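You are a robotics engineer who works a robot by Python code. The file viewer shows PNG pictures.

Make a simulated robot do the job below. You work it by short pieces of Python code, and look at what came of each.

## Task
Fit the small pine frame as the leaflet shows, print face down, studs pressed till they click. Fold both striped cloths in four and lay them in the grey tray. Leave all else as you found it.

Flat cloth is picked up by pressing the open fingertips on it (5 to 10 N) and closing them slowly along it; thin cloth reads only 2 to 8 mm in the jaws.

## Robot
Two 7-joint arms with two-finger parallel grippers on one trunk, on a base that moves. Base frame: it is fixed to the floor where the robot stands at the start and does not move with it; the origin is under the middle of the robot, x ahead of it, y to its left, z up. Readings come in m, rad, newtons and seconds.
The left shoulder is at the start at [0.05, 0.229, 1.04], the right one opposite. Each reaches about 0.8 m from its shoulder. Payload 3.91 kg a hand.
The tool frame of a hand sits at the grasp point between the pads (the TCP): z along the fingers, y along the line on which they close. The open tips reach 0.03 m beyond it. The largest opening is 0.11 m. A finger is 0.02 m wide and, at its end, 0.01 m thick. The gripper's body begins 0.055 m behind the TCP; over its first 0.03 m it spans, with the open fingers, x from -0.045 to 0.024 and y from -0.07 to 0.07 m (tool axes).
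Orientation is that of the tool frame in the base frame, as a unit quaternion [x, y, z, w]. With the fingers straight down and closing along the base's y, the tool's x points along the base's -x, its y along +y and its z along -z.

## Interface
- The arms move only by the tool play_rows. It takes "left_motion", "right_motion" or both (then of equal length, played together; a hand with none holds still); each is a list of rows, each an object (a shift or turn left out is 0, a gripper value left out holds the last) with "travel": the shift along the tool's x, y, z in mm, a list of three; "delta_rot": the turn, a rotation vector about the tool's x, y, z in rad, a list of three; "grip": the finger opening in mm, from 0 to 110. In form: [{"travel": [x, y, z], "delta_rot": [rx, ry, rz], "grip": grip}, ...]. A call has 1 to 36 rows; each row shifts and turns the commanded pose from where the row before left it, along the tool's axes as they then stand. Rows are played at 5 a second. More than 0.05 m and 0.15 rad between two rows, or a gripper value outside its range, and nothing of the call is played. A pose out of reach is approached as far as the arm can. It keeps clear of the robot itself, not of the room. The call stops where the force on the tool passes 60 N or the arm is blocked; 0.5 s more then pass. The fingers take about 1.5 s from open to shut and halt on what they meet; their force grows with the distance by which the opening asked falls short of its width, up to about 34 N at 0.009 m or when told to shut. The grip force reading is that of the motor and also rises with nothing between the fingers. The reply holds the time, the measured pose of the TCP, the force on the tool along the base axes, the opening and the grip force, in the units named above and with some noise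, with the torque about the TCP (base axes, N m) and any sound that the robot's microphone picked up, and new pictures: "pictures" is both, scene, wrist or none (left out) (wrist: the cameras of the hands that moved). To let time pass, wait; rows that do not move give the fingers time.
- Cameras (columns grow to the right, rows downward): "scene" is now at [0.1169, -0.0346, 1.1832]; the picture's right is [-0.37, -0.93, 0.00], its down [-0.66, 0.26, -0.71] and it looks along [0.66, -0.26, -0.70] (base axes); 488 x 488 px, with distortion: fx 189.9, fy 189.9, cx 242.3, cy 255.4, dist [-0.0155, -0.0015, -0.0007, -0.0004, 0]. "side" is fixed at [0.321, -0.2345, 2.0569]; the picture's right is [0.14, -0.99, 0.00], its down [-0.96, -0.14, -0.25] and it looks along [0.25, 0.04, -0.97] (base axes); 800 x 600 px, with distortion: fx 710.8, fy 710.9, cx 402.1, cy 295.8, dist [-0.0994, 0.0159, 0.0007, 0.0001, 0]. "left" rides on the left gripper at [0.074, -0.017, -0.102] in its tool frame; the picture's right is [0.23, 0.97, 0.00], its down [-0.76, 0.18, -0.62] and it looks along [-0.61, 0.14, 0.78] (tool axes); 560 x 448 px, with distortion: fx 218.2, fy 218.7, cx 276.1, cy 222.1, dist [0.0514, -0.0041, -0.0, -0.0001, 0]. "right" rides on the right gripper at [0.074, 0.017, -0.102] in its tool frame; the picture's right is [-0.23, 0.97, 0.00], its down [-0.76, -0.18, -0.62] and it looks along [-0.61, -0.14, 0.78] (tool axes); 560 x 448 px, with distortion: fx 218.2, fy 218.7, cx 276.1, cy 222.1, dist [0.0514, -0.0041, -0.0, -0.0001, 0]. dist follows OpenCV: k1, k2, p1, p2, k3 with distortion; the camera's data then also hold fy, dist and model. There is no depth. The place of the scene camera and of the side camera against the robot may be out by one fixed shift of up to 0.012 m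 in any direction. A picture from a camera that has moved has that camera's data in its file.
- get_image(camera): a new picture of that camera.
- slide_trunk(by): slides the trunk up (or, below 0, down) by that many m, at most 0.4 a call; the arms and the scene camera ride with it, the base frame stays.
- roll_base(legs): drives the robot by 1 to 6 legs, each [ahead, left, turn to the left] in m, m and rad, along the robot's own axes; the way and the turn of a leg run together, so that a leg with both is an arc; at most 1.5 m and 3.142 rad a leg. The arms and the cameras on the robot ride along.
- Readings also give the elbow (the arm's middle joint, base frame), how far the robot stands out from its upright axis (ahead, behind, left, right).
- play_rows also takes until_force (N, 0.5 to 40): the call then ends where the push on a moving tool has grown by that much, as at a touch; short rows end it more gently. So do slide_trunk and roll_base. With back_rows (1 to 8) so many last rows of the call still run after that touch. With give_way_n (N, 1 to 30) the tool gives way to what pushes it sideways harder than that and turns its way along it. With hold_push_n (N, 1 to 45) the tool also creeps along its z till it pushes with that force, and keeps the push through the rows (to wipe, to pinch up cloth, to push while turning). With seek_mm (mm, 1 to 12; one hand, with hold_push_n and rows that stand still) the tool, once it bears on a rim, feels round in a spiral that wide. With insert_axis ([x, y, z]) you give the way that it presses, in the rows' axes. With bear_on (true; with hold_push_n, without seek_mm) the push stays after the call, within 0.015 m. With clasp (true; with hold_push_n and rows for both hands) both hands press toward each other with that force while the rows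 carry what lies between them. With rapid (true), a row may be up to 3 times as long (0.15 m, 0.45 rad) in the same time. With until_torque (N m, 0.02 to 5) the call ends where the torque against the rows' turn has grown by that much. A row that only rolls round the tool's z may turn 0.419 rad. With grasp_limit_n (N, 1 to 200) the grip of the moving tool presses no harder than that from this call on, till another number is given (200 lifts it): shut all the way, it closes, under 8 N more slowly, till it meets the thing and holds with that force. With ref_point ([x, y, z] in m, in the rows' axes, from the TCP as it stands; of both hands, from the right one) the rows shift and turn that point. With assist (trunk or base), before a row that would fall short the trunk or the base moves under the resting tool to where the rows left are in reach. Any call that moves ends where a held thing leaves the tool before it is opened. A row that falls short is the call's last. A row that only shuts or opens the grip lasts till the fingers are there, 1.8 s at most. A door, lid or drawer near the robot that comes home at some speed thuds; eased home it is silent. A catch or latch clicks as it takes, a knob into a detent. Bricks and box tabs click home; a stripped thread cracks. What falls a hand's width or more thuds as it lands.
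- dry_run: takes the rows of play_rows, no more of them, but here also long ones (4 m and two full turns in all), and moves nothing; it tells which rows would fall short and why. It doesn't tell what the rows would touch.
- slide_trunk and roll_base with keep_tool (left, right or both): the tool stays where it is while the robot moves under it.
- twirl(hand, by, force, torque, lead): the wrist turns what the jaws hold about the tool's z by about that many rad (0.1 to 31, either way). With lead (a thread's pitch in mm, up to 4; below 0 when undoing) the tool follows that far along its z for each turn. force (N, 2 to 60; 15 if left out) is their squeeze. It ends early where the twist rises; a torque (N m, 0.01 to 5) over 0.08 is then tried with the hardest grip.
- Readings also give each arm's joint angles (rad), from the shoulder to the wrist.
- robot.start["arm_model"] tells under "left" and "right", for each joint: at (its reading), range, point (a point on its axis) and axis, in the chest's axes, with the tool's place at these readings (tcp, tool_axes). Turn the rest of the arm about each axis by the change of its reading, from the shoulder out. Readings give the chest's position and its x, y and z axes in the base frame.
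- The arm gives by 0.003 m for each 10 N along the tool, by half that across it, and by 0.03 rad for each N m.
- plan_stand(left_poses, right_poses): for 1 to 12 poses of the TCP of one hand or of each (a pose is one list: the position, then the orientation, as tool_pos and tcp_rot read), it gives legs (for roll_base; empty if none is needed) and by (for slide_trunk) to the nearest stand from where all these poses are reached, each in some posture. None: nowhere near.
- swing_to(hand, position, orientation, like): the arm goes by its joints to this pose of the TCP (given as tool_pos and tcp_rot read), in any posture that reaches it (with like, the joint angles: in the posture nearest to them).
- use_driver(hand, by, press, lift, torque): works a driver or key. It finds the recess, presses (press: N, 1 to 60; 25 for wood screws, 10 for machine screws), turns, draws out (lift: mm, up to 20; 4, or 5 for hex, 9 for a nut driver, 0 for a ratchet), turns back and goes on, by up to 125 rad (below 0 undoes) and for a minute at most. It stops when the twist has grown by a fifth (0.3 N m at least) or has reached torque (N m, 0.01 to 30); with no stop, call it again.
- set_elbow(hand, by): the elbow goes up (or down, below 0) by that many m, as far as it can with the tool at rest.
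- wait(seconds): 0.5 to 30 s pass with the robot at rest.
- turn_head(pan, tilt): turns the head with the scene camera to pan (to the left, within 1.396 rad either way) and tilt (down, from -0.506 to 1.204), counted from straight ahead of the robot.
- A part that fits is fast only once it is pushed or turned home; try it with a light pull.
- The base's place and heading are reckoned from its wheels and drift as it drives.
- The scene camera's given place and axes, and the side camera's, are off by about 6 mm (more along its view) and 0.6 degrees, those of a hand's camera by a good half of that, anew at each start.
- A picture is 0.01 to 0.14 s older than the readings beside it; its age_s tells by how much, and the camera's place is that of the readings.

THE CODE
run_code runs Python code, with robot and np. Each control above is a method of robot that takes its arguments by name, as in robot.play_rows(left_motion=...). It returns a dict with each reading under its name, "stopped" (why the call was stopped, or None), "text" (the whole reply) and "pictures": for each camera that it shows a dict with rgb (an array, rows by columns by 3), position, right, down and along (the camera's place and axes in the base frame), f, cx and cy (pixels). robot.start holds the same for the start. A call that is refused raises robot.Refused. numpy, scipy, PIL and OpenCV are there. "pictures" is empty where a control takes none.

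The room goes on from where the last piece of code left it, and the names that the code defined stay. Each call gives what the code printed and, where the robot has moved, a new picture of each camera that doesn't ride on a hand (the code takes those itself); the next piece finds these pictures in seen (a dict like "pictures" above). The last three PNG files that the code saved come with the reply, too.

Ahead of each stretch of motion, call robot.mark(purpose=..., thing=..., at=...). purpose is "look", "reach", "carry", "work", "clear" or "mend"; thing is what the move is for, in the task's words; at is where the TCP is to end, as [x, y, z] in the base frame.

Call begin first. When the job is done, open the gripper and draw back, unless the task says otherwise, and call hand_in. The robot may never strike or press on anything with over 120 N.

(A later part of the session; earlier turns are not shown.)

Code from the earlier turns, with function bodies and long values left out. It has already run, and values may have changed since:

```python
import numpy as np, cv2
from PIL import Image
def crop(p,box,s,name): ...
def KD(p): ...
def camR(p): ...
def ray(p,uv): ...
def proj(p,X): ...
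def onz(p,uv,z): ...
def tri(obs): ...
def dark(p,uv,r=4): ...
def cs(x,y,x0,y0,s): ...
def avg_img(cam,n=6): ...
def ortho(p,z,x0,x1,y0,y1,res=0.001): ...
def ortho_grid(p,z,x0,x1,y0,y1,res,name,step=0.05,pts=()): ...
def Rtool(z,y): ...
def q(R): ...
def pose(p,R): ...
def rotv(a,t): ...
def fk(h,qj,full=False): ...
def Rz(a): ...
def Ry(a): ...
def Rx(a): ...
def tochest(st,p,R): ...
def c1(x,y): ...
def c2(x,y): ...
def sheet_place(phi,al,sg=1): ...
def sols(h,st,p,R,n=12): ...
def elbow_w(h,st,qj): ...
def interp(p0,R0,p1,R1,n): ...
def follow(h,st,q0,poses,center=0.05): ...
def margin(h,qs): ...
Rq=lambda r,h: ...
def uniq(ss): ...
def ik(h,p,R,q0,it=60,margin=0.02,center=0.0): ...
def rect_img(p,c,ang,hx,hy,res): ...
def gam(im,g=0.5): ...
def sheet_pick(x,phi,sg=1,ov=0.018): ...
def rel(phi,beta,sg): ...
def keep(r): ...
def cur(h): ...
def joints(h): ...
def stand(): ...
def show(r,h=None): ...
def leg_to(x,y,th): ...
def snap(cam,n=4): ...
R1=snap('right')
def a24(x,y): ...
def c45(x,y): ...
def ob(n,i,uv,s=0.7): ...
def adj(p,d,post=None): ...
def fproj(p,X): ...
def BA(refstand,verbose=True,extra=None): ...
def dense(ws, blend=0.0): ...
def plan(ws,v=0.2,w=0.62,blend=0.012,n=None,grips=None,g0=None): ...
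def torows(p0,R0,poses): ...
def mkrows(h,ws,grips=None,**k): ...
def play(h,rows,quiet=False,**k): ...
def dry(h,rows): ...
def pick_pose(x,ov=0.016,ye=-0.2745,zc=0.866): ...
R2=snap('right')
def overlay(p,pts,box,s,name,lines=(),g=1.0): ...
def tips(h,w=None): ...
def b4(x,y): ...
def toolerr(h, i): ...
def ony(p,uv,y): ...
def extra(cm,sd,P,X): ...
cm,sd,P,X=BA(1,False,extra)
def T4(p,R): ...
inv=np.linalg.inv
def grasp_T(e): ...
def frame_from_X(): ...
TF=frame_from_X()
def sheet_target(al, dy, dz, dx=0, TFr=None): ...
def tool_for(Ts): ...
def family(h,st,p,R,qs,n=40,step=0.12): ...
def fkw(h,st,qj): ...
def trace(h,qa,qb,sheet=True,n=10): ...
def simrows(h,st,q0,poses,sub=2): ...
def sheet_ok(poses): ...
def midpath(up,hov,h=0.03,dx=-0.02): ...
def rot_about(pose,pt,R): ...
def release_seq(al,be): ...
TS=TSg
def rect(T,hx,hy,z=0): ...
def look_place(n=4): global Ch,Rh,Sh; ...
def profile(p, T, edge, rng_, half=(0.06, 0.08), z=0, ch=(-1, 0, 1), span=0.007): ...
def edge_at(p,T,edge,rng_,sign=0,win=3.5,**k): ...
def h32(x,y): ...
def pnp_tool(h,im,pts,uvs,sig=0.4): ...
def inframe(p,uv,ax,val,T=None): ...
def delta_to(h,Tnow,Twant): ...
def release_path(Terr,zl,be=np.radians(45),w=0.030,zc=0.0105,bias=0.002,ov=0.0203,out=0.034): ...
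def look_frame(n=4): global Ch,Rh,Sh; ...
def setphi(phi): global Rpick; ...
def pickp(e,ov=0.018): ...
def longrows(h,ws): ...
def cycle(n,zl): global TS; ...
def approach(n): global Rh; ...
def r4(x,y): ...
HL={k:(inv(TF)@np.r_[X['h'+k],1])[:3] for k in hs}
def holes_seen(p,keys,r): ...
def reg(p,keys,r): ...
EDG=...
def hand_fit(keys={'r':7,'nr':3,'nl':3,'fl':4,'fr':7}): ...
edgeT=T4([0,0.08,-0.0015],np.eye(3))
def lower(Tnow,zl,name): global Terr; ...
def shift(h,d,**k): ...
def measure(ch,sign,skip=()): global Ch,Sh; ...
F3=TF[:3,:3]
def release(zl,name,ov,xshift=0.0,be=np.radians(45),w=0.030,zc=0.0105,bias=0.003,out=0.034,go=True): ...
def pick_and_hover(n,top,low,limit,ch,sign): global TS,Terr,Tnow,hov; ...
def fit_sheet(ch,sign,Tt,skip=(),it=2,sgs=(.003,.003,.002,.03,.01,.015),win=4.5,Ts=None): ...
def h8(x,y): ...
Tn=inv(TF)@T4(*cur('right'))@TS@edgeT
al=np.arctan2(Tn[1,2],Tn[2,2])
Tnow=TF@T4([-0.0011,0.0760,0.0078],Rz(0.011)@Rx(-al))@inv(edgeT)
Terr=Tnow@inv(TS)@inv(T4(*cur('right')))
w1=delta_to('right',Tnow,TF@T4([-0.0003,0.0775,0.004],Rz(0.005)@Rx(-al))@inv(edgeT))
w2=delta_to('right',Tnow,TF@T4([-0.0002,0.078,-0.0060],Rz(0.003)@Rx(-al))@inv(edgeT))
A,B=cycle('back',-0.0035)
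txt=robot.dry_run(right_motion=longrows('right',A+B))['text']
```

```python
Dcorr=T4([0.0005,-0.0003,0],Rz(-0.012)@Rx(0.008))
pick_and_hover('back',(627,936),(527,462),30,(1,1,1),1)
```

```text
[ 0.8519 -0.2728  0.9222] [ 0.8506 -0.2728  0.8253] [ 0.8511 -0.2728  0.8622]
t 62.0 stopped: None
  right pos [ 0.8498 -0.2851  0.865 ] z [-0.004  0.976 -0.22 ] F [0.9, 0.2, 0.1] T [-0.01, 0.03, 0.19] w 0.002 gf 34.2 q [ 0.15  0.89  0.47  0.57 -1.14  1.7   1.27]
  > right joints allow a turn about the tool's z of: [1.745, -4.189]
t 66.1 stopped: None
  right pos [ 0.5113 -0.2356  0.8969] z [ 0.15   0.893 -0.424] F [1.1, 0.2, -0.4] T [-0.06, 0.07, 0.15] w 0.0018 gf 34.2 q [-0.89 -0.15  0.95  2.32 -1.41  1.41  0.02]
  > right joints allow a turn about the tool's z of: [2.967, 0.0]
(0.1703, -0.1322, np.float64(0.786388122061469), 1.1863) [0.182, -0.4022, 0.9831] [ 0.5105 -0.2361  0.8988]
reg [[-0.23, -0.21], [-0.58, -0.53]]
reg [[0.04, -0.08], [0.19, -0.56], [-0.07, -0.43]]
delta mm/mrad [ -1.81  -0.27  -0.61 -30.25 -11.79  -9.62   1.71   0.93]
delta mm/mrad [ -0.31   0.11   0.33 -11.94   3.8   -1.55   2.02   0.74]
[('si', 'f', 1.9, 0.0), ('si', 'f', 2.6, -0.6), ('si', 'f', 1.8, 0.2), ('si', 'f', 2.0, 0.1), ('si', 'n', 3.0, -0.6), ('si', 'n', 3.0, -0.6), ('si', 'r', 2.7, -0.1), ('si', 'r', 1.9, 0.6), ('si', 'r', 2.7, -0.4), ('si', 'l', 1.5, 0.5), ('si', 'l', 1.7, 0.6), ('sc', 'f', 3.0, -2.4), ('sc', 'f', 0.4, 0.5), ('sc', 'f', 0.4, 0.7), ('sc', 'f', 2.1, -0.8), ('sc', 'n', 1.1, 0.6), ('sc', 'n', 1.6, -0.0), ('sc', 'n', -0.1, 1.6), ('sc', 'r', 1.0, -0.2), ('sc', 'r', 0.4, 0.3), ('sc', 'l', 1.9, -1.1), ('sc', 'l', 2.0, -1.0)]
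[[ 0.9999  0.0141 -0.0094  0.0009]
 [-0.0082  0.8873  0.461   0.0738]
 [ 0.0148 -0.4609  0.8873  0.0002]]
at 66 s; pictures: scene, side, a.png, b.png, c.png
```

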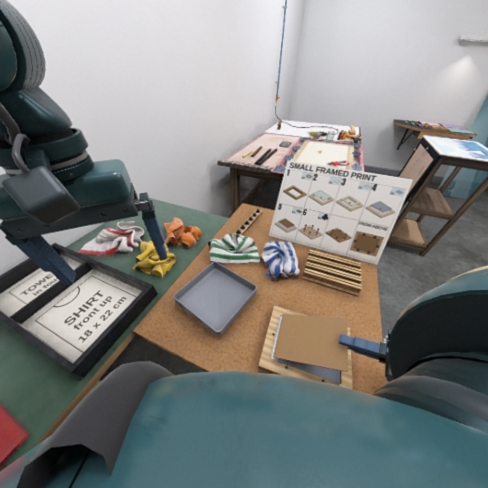

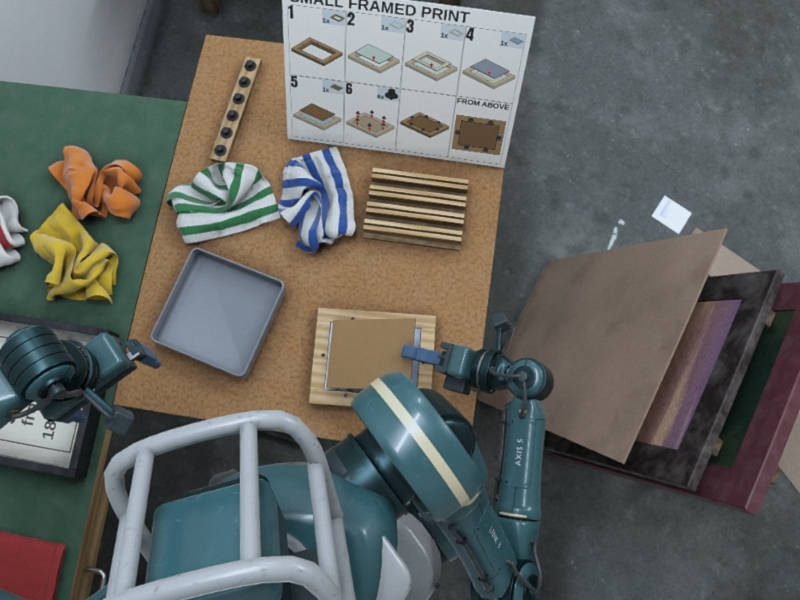

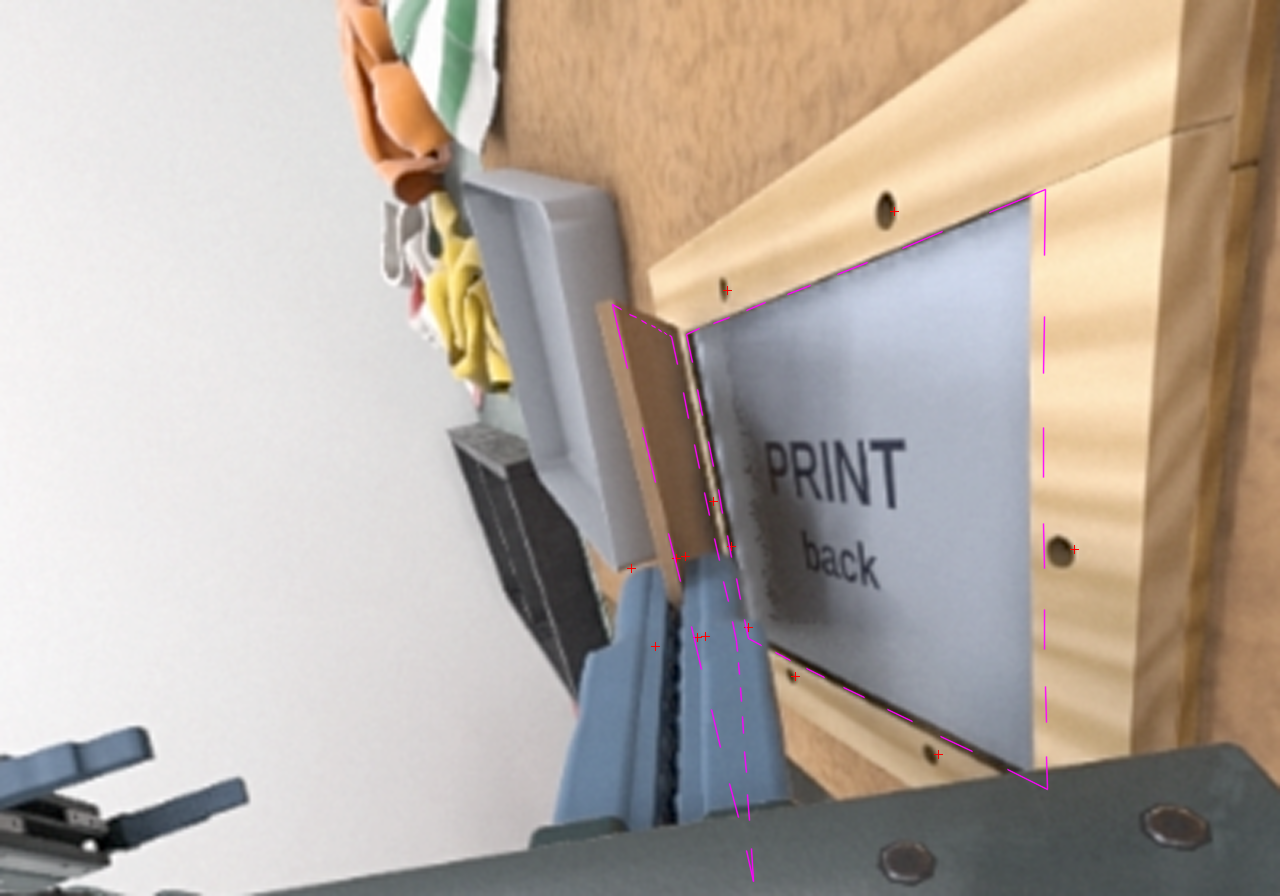

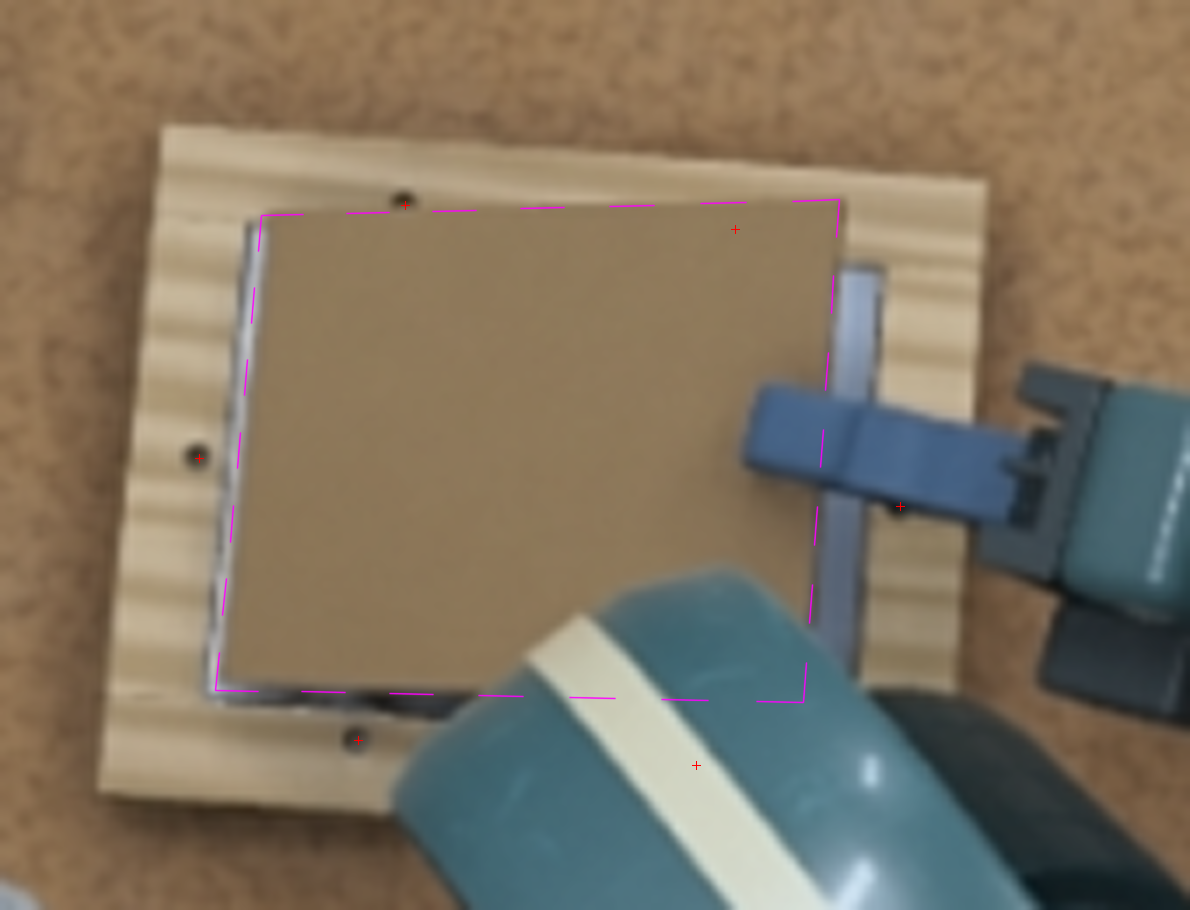

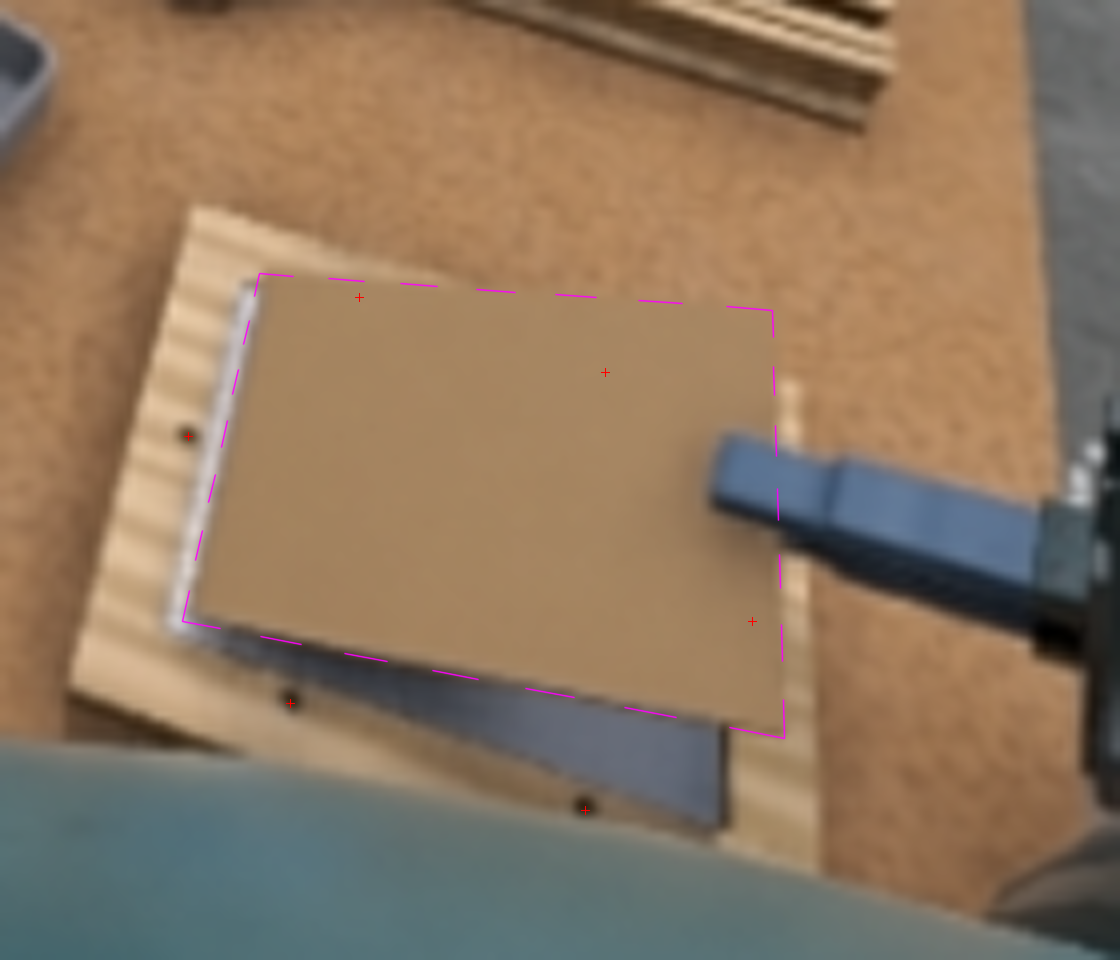

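```python
_edge_at=edge_at
def edge_at(p,T,edge,rng_,sign=0,**k):
    if isinstance(sign,dict): sign=sign[edge]
    return _edge_at(p,T,edge,rng_,sign,**k)
SG={'f':1,'n':-1,'l':1,'r':1}
EDG0=dict(EDG)
EDG={'side':[('f',(0.058,0.072)),('f',(0.005,0.028)),('f',(-0.03,0)),('f',(-0.075,-0.05)),('n',(0.05,0.072)),('n',(0.018,0.045)),('r',(0.05,0.057)),('r',(0.02,0.035)),('l',(0.02,0.05)),('l',(-0.05,-0.02))],
'scene':[('n',(0.04,0.065)),('n',(0,0.03)),('n',(-0.05,-0.01)),('r',(-0.055,-0.025)),('l',(0.02,0.05)),('l',(-0.05,-0.02))]}
print('told',(inv(TF)@T4(*cur('right'))@TS@edgeT)[:3])
Tnow=fit_sheet((1,.3,0),SG,T4(*cur('right')),sgs=(.003,.003,.001,.006,.004,.015)); print((inv(TF)@Tnow@edgeT)[:3])
a=adj(Rh,cm['right']); keys={'r':8,'fr':7,'fl':3,'nl':2,'nr':3}
uvs={k:dark(a,h32(*u),keys[k]) for k,u in {'r':(1060,551),'fr':(885,210),'fl':(723,289),'nl':(792,676),'nr':(931,753)}.items()}
b,Tt,rs_=pnp_tool('right',Rh,[(TF@np.r_[HL[k],1])[:3] for k in uvs],list(uvs.values()));print(rs_.round(2))
for z in (0.006,0.003,0.0): print(z,[inframe(b,h32(*u),2,z).round(4) for u in[(679,330),(718,550)]])
overlay(b,[],(220,80,320,200),10,'a.png',rect(Tnow,.06,.08,-0.0015),g=0.7)
im,xs,ys=rect_img(reg(adj(Sh,cm['side']),['l','nl'],3),(TF@[0,0.06,0.005,1])[:3],TF[:3,:3],0.08,0.04,0.00015)
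for xx in(0.06,-0.06): 
    for c in range(0,im.shape[1],12): cv2.line(im,(c,int((0.08-xx)/0.00015)),(c+4,int((0.08-xx)/0.00015)),(255,0,0),1)
Image.fromarray(im).save('b.png')
```

```text
told [[ 1.      0.0025 -0.0018  0.0012]
 [-0.0015  0.906   0.4232  0.0769]
 [ 0.0027 -0.4232  0.906   0.006 ]]
reg [[-0.23, -0.21], [-0.58, -0.53]]
reg [[0.04, -0.08], [0.19, -0.56], [-0.07, -0.43]]
delta mm/mrad [ 0.48 -0.91 -2.07 -0.88  5.69 -5.5  -0.19 -0.48]
delta mm/mrad [ 0.29  0.24 -0.45  0.28  5.06  1.76 -0.15 -0.37]
[('si', 'f', -0.1, 0.2), ('si', 'f', 0.6, -0.4), ('si', 'f', -0.0, 0.2), ('si', 'f', 0.3, 0.0), ('si', 'n', 0.1, -0.1), ('si', 'n', 0.4, -0.5), ('si', 'r', 1.0, -0.4), ('si', 'r', 0.5, 0.0), ('si', 'l', 0.5, 0.2), ('si', 'l', 0.3, 0.5), ('sc', 'n', -0.3, 0.4), ('sc', 'n', 0.1, -0.0), ('sc', 'n', -0.7, 0.7), ('sc', 'r', -0.5, 0.1), ('sc', 'l', 1.4, -1.1), ('sc', 'l', 1.3, -1.0)]
[[ 0.9999  0.0063  0.009   0.0026]
 [-0.0095  0.9058  0.4237  0.0752]
 [-0.0055 -0.4237  0.9058  0.004 ]]
[ 0.33 -0.18 -0.11  0.28 -0.16 -0.1  -0.13  0.09 -0.08 -0.11]
0.006 [array([0.0611, 0.0694, 0.006 ]), array([-0.0187,  0.0757,  0.006 ])]
0.003 [array([0.0615, 0.0768, 0.003 ]), array([-0.0205,  0.0832,  0.003 ])]
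0.0 [array([0.0618, 0.0841, 0.    ]), array([-0.0224,  0.0907,  0.    ])]
reg [[-0.23, -0.21], [-0.58, -0.53]]
at 66 s; pictures: a.png, b.png
```

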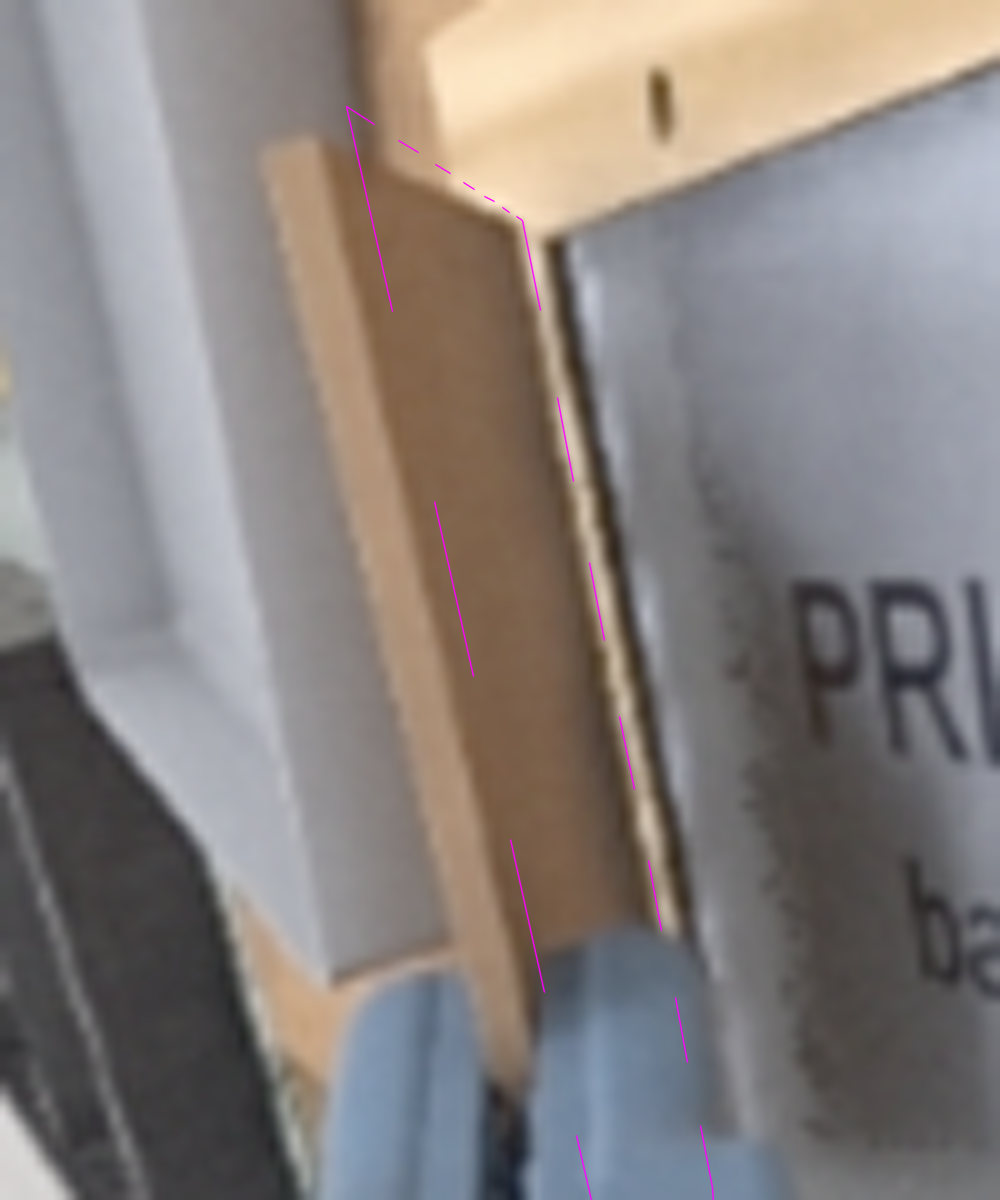

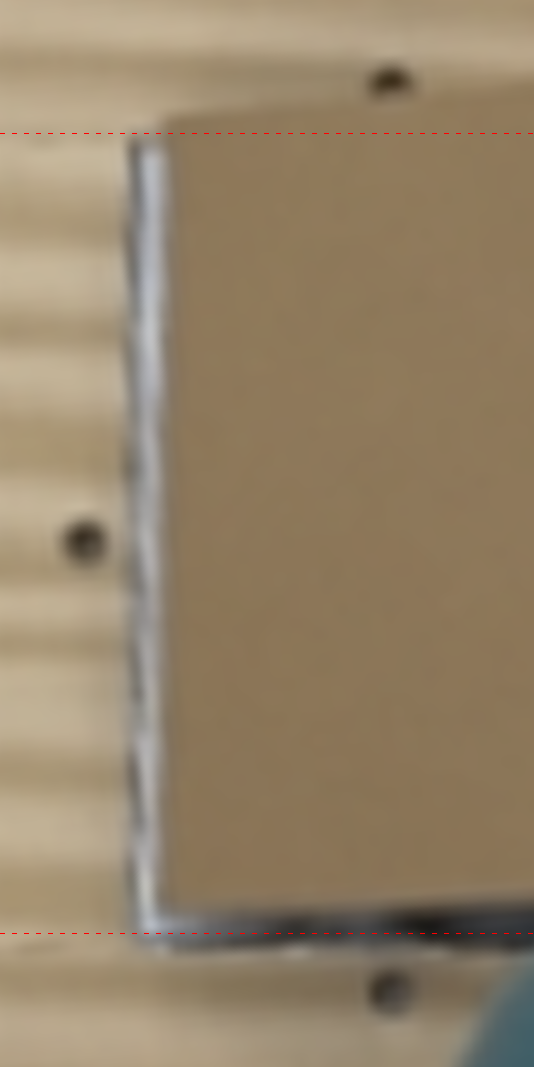

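```python
Tnow=TF@T4([-0.0006,0,0],np.eye(3))@inv(TF)@Tnow
Terr=Tnow@inv(TS)@inv(T4(*cur('right')))
al=np.arctan2((inv(TF)@Tnow)[1,2],(inv(TF)@Tnow)[2,2])
w1=delta_to('right',Tnow,TF@T4([-0.0001,0.0775,0.0018],Rz(-0.003)@Rx(-al))@inv(edgeT))
robot.mark(purpose='carry',thing='backing board',at=[float(a) for a in w1[0]+[0,0,-0.005]])
r=play('right',mkrows('right',[w1],v=0.02,n=2))
print((inv(TF)@Terr@T4(*cur('right'))@TS@edgeT)[:3])
Sh=snap('side',4);Ch=snap('scene',4)
Tn3=fit_sheet((1,.3,0),SG,Terr@T4(*cur('right')),sgs=(.002,.002,.0005,.003,.002,.01),it=1); print((inv(TF)@Tn3@edgeT)[:3])
im,xs,ys=rect_img(reg(adj(Sh,cm['side']),['l','nl'],3),(TF@[0,0.06,0.003,1])[:3],TF[:3,:3],0.08,0.04,0.00015)
for xx in(0.06,-0.06): 
    for c in range(0,im.shape[1],12): cv2.line(im,(c,int((0.08-xx)/0.00015)),(c+4,int((0.08-xx)/0.00015)),(255,0,0),1)
Image.fromarray(im).save('b.png')
```

```text
t 66.8 stopped: None
  right pos [ 0.51   -0.2339  0.8951] z [ 0.143  0.895 -0.422] F [0.9, 0.1, -0.7] T [-0.01, 0.04, 0.13] w 0.0018 gf 33.9 q [-0.91 -0.14  0.92  2.32 -1.4   1.39  0.  ]
  > right joints allow a turn about the tool's z of: [2.967, -0.349]
[[ 1.     -0.0014 -0.0029 -0.0005]
 [ 0.0025  0.9059  0.4235  0.077 ]
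 [ 0.002  -0.4235  0.9059  0.0022]]
reg [[-0.23, -0.25], [-0.58, -0.63]]
reg [[0.01, -0.09], [0.25, -0.53], [-0.01, -0.45]]
delta mm/mrad [ 0.3  -0.36  1.23 18.02 -0.    2.25 -0.07 -0.85]
[('si', 'f', 1.0, 0.2), ('si', 'f', 4.5, -3.4), ('si', 'f', 0.6, 0.4), ('si', 'f', 0.8, 0.1), ('si', 'n', -0.9, 0.6), ('si', 'n', -0.4, 0.1), ('si', 'r', 0.4, -0.0), ('si', 'r', 0.4, 0.0), ('si', 'l', 4.4, -1.4), ('si', 'l', 4.3, -1.5), ('sc', 'n', -1.5, -0.1), ('sc', 'n', -1.0, -0.4), ('sc', 'n', -1.4, 0.2), ('sc', 'r', -0.1, -0.3), ('sc', 'l', 1.0, 0.1), ('sc', 'l', 0.4, 0.6)]
[[ 1.     -0.0037 -0.0028 -0.0006]
 [ 0.0045  0.9134  0.4071  0.0783]
 [ 0.0011 -0.4071  0.9134  0.0059]]
reg [[-0.23, -0.25], [-0.58, -0.63]]
at 67 s; pictures: scene, side, b.png
```

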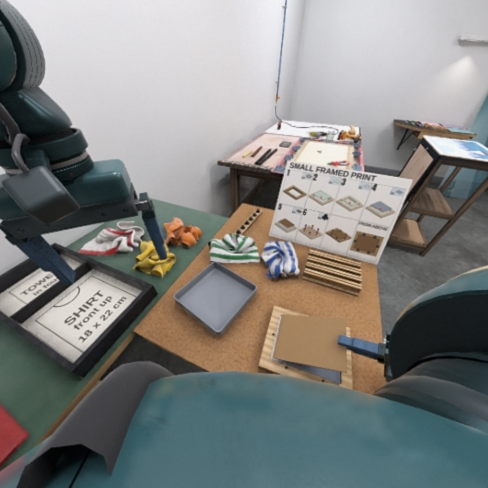

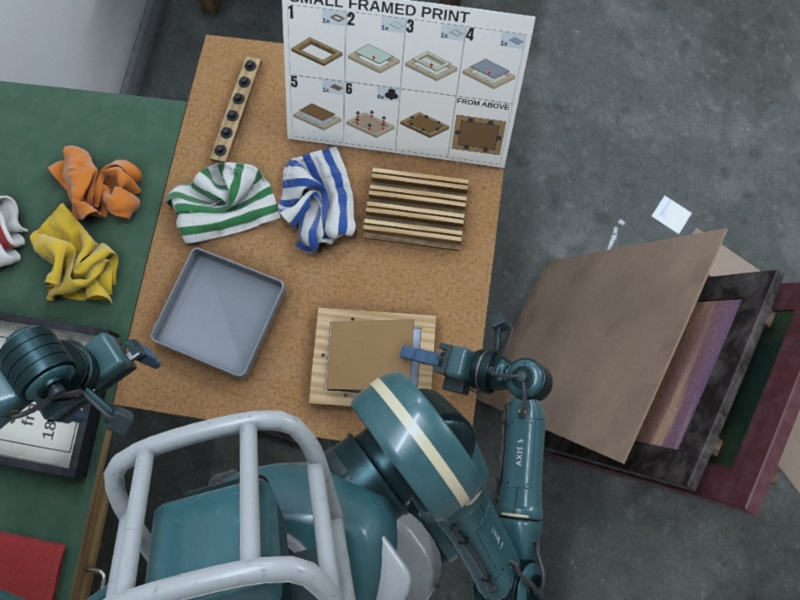

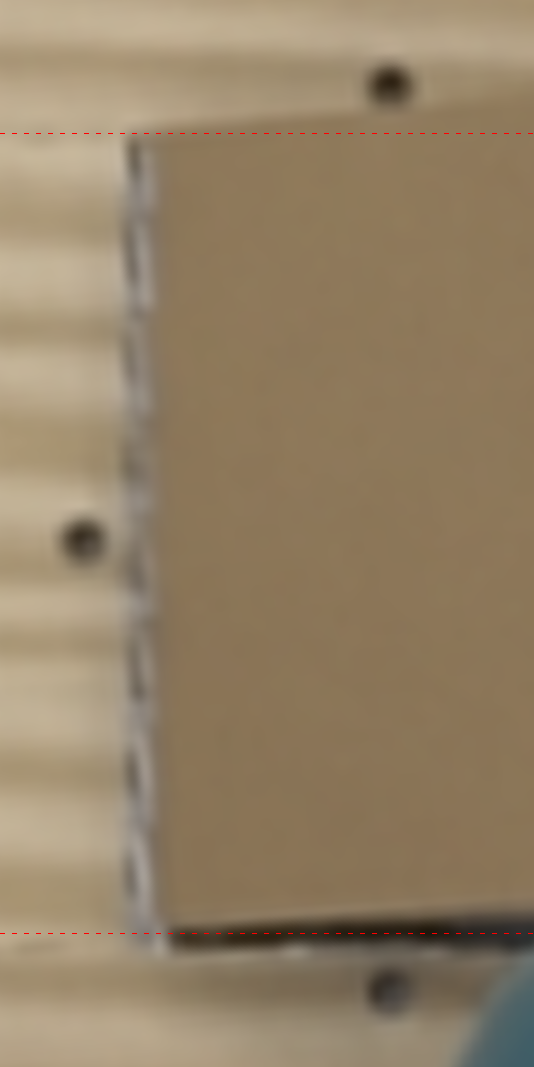

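```python
p0,R0_=cur('right')
rows=torows(p0,R0_,[(p0+F3@d,R0_,None) for d in ([0.0002,0.0003,-0.002],[0.0003,0.0006,-0.004],[0.0003,0.0008,-0.0058])])
r=play('right',rows,until_force=3)
print((inv(TF)@Terr@T4(*cur('right'))@TS@edgeT)[:3])
look_place(3)
crop(gam(Rh['rgb'],.7),(220,80,320,200),10,'a.png')
```

```text
t 67.7 stopped: None
  right pos [ 0.5092 -0.2331  0.8894] z [ 0.144  0.896 -0.42 ] F [1.0, 0.3, -0.5] T [0.01, 0.06, 0.12] w 0.0018 gf 34.1 q [-0.9  -0.14  0.91  2.3  -1.41  1.38 -0.01]
  > right joints allow a turn about the tool's z of: [2.967, -0.349]
[[ 1.     -0.0002 -0.0016 -0.0011]
 [ 0.0008  0.9071  0.4208  0.0781]
 [ 0.0014 -0.4208  0.9071 -0.003 ]]
at 68 s; pictures: scene, side, b.png, c.png, a.png
```

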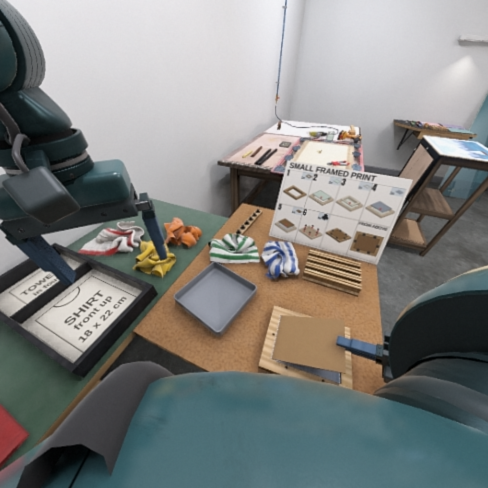

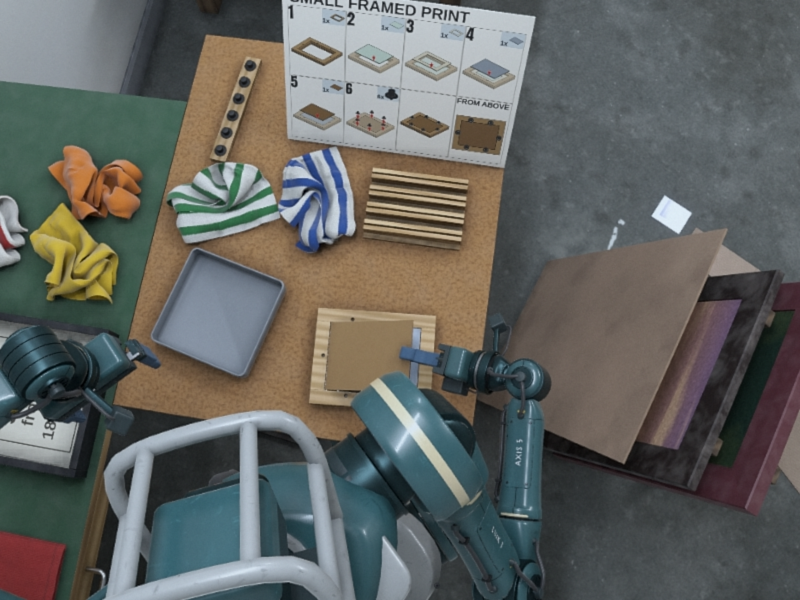

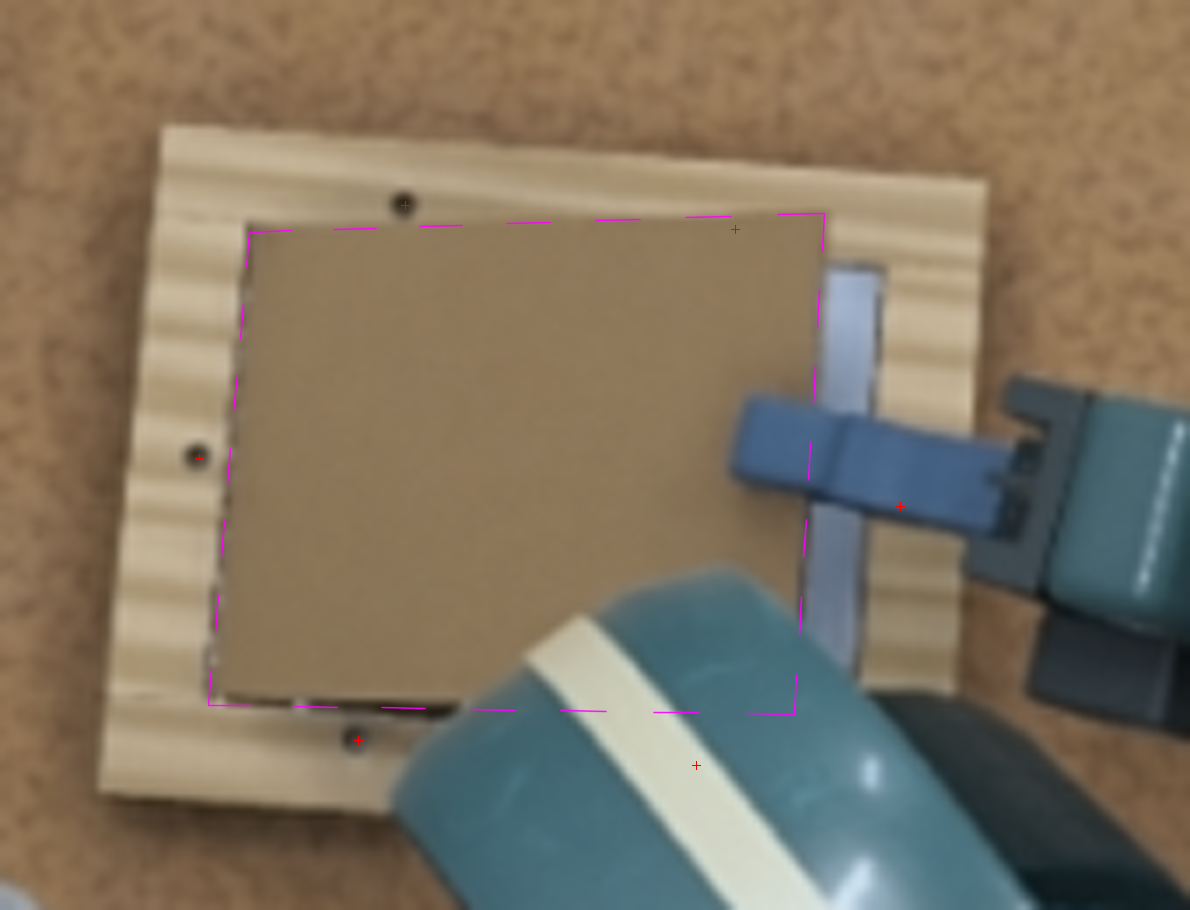

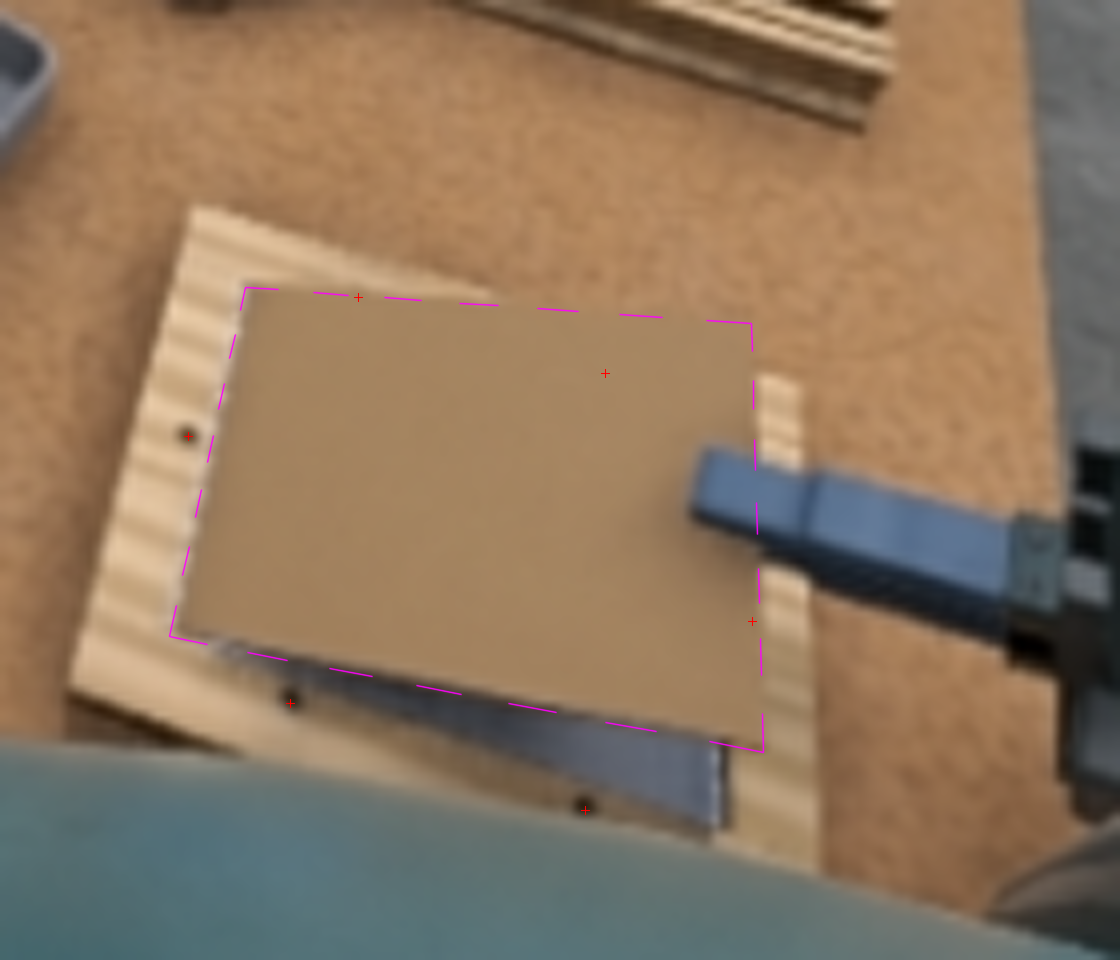

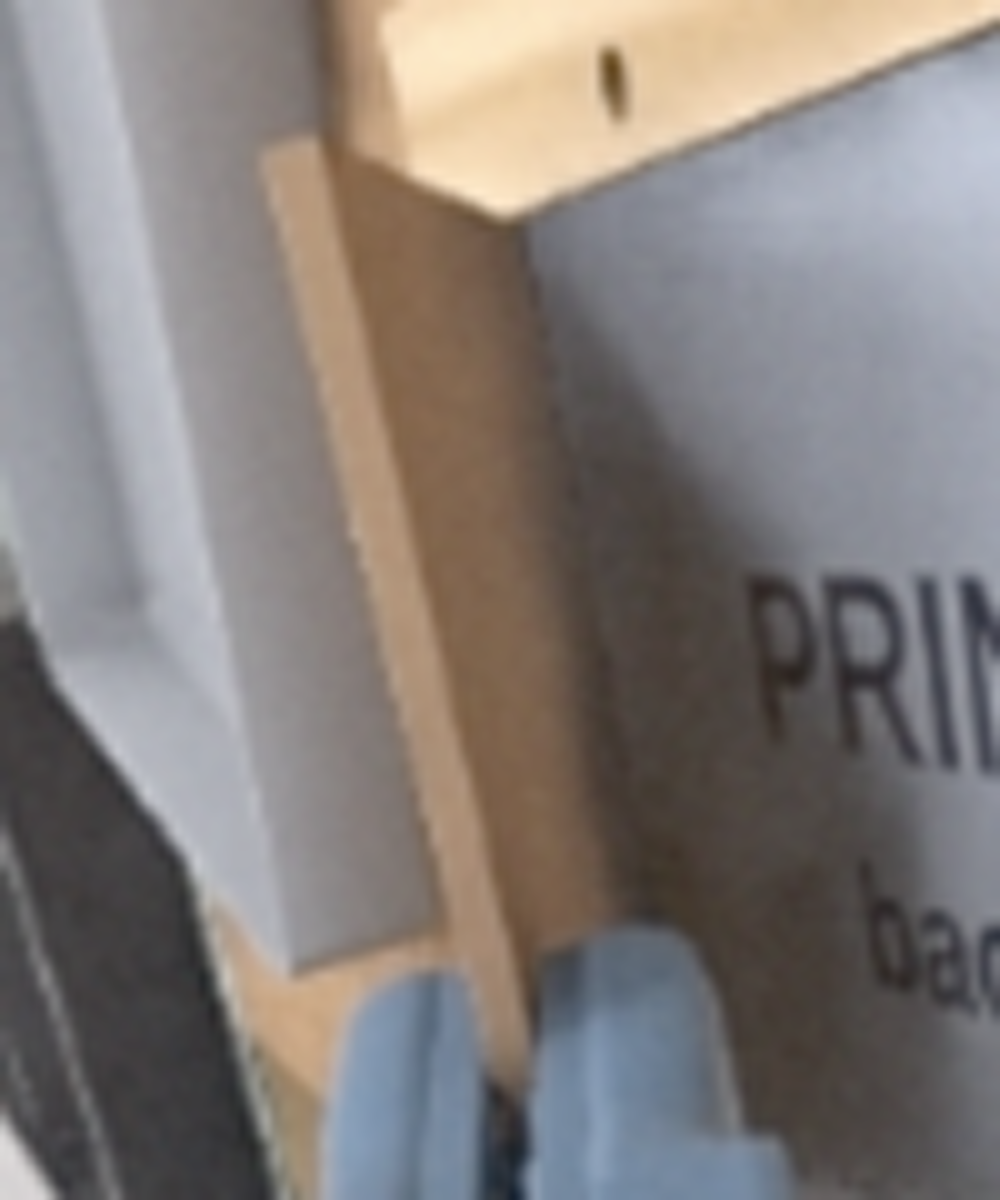

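```python
release(-0.0035,'backing board',0.0198,bias=0.0025)
```

```text
a0 20.3 a1 10.1 y00 0.0773 [-0.001  -0.0728  0.0521] [-0.     -0.0745  0.0245]
every row is in reach
t 71.2 stopped: None
  right pos [ 0.5127 -0.2621  0.8624] z [ 0.163  0.694 -0.701] F [0.6, 0.5, -0.4] T [-0.02, 0.06, 0.05] w 0.0298 gf 0.0 q [-0.92 -0.13  0.93  2.4  -1.75  1.4   0.07]
  > right joints allow a turn about the tool's z of: [0.349, -2.967]
  > the trunk leant on something, up to 5 N
at 71 s; pictures: scene, side, a.png, b.png
```

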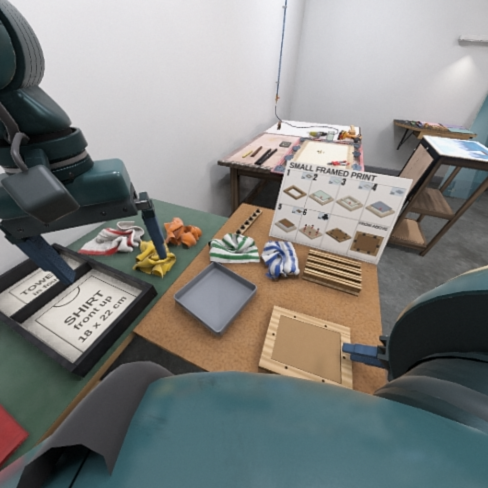

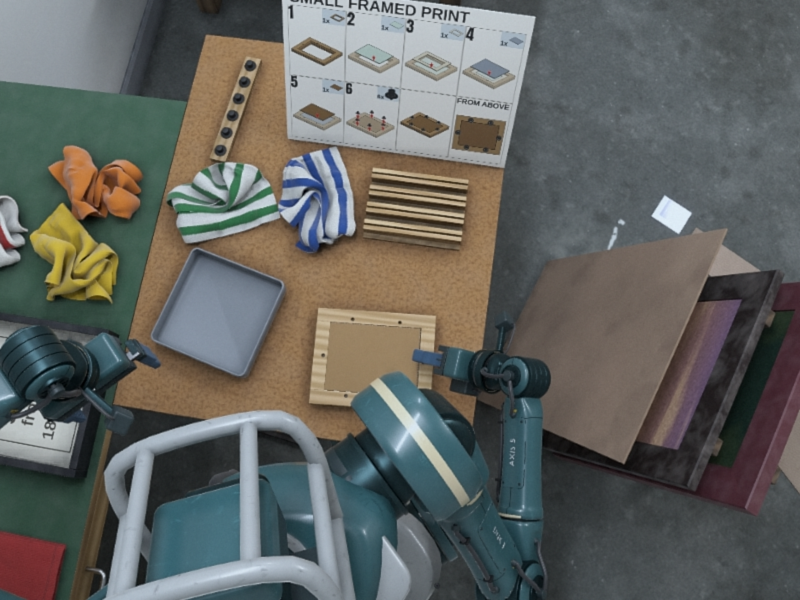

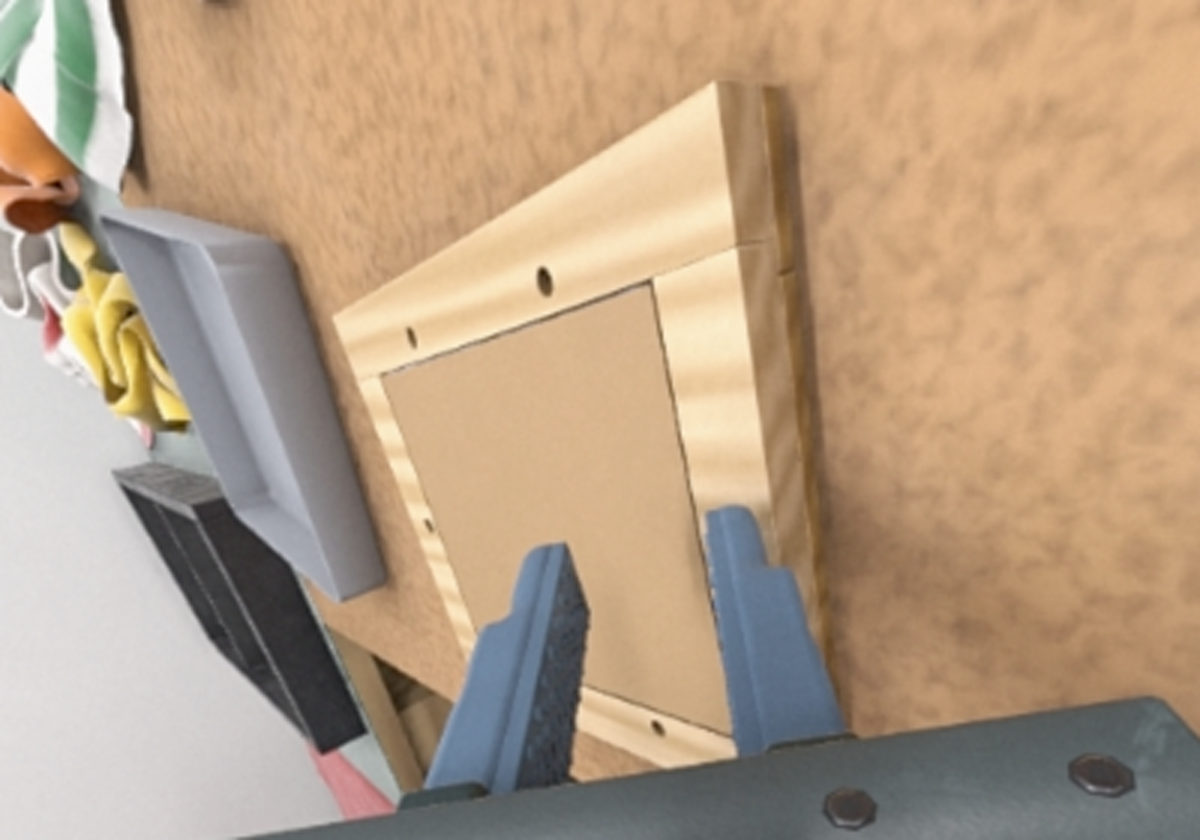

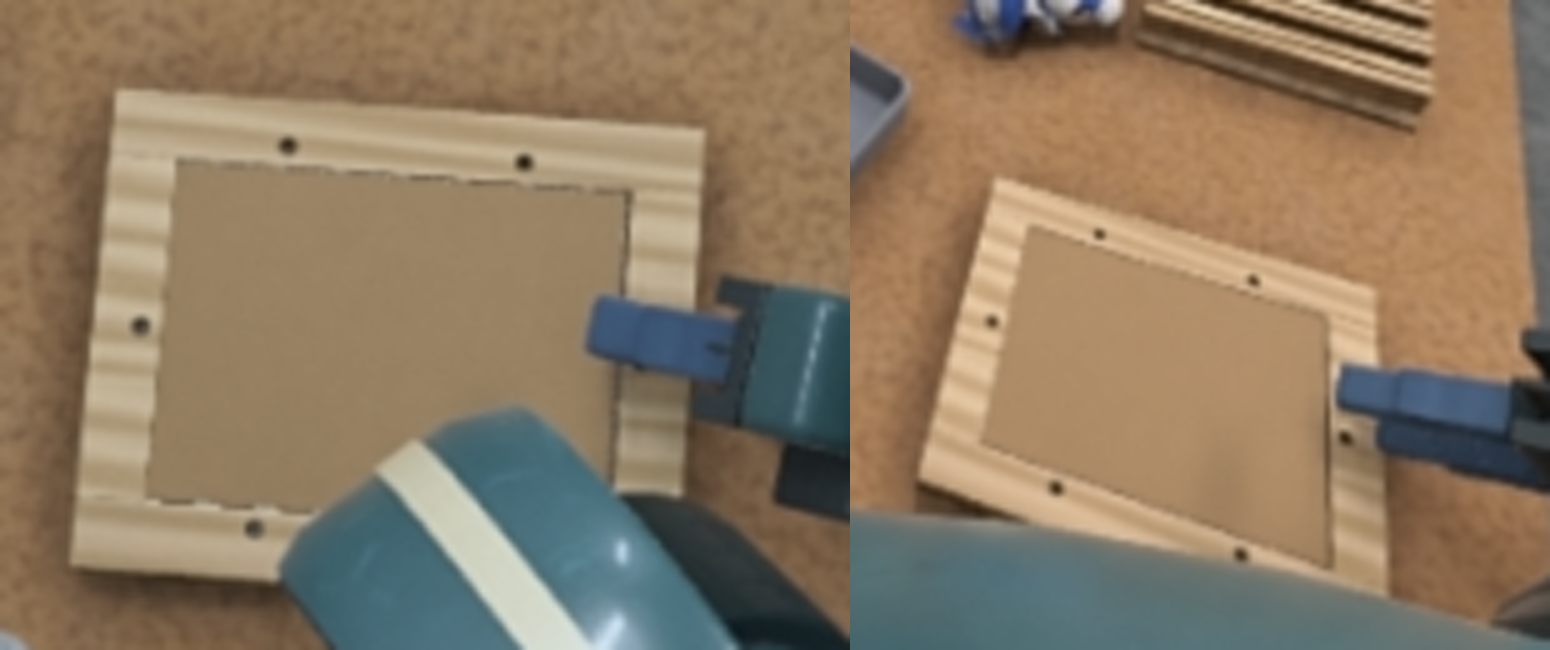

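```python
S3=snap('side',10);C3=snap('scene',10)
A=cv2.resize(gam(S3['rgb'],.7)[50:170,200:275],None,fx=9,fy=9,interpolation=cv2.INTER_CUBIC)
B=cv2.resize(gam(C3['rgb'],.7)[195:249,228:270],None,fx=20,fy=20,interpolation=cv2.INTER_CUBIC)
Image.fromarray(np.hstack([A,B])).save('a.png')
A=cv2.resize(gam(R1['rgb'],.7)[215:270,260:325],None,fx=12,fy=12,interpolation=cv2.INTER_CUBIC)
B=cv2.resize(gam(R2['rgb'],.7)[0:55,295:360],None,fx=12,fy=12,interpolation=cv2.INTER_CUBIC)
Image.fromarray(np.hstack([A,B])).save('b.png')
A=cv2.resize(gam(R2['rgb'],.8)[5:105,430:520],None,fx=8,fy=8,interpolation=cv2.INTER_CUBIC)
B=cv2.resize(gam(S3['rgb'],.8)[80:130,365:415],None,fx=16,fy=16,interpolation=cv2.INTER_CUBIC)
Image.fromarray(np.hstack([A,B])).save('c.png')
```

```text
at 71 s; pictures: a.png, b.png, c.png
```

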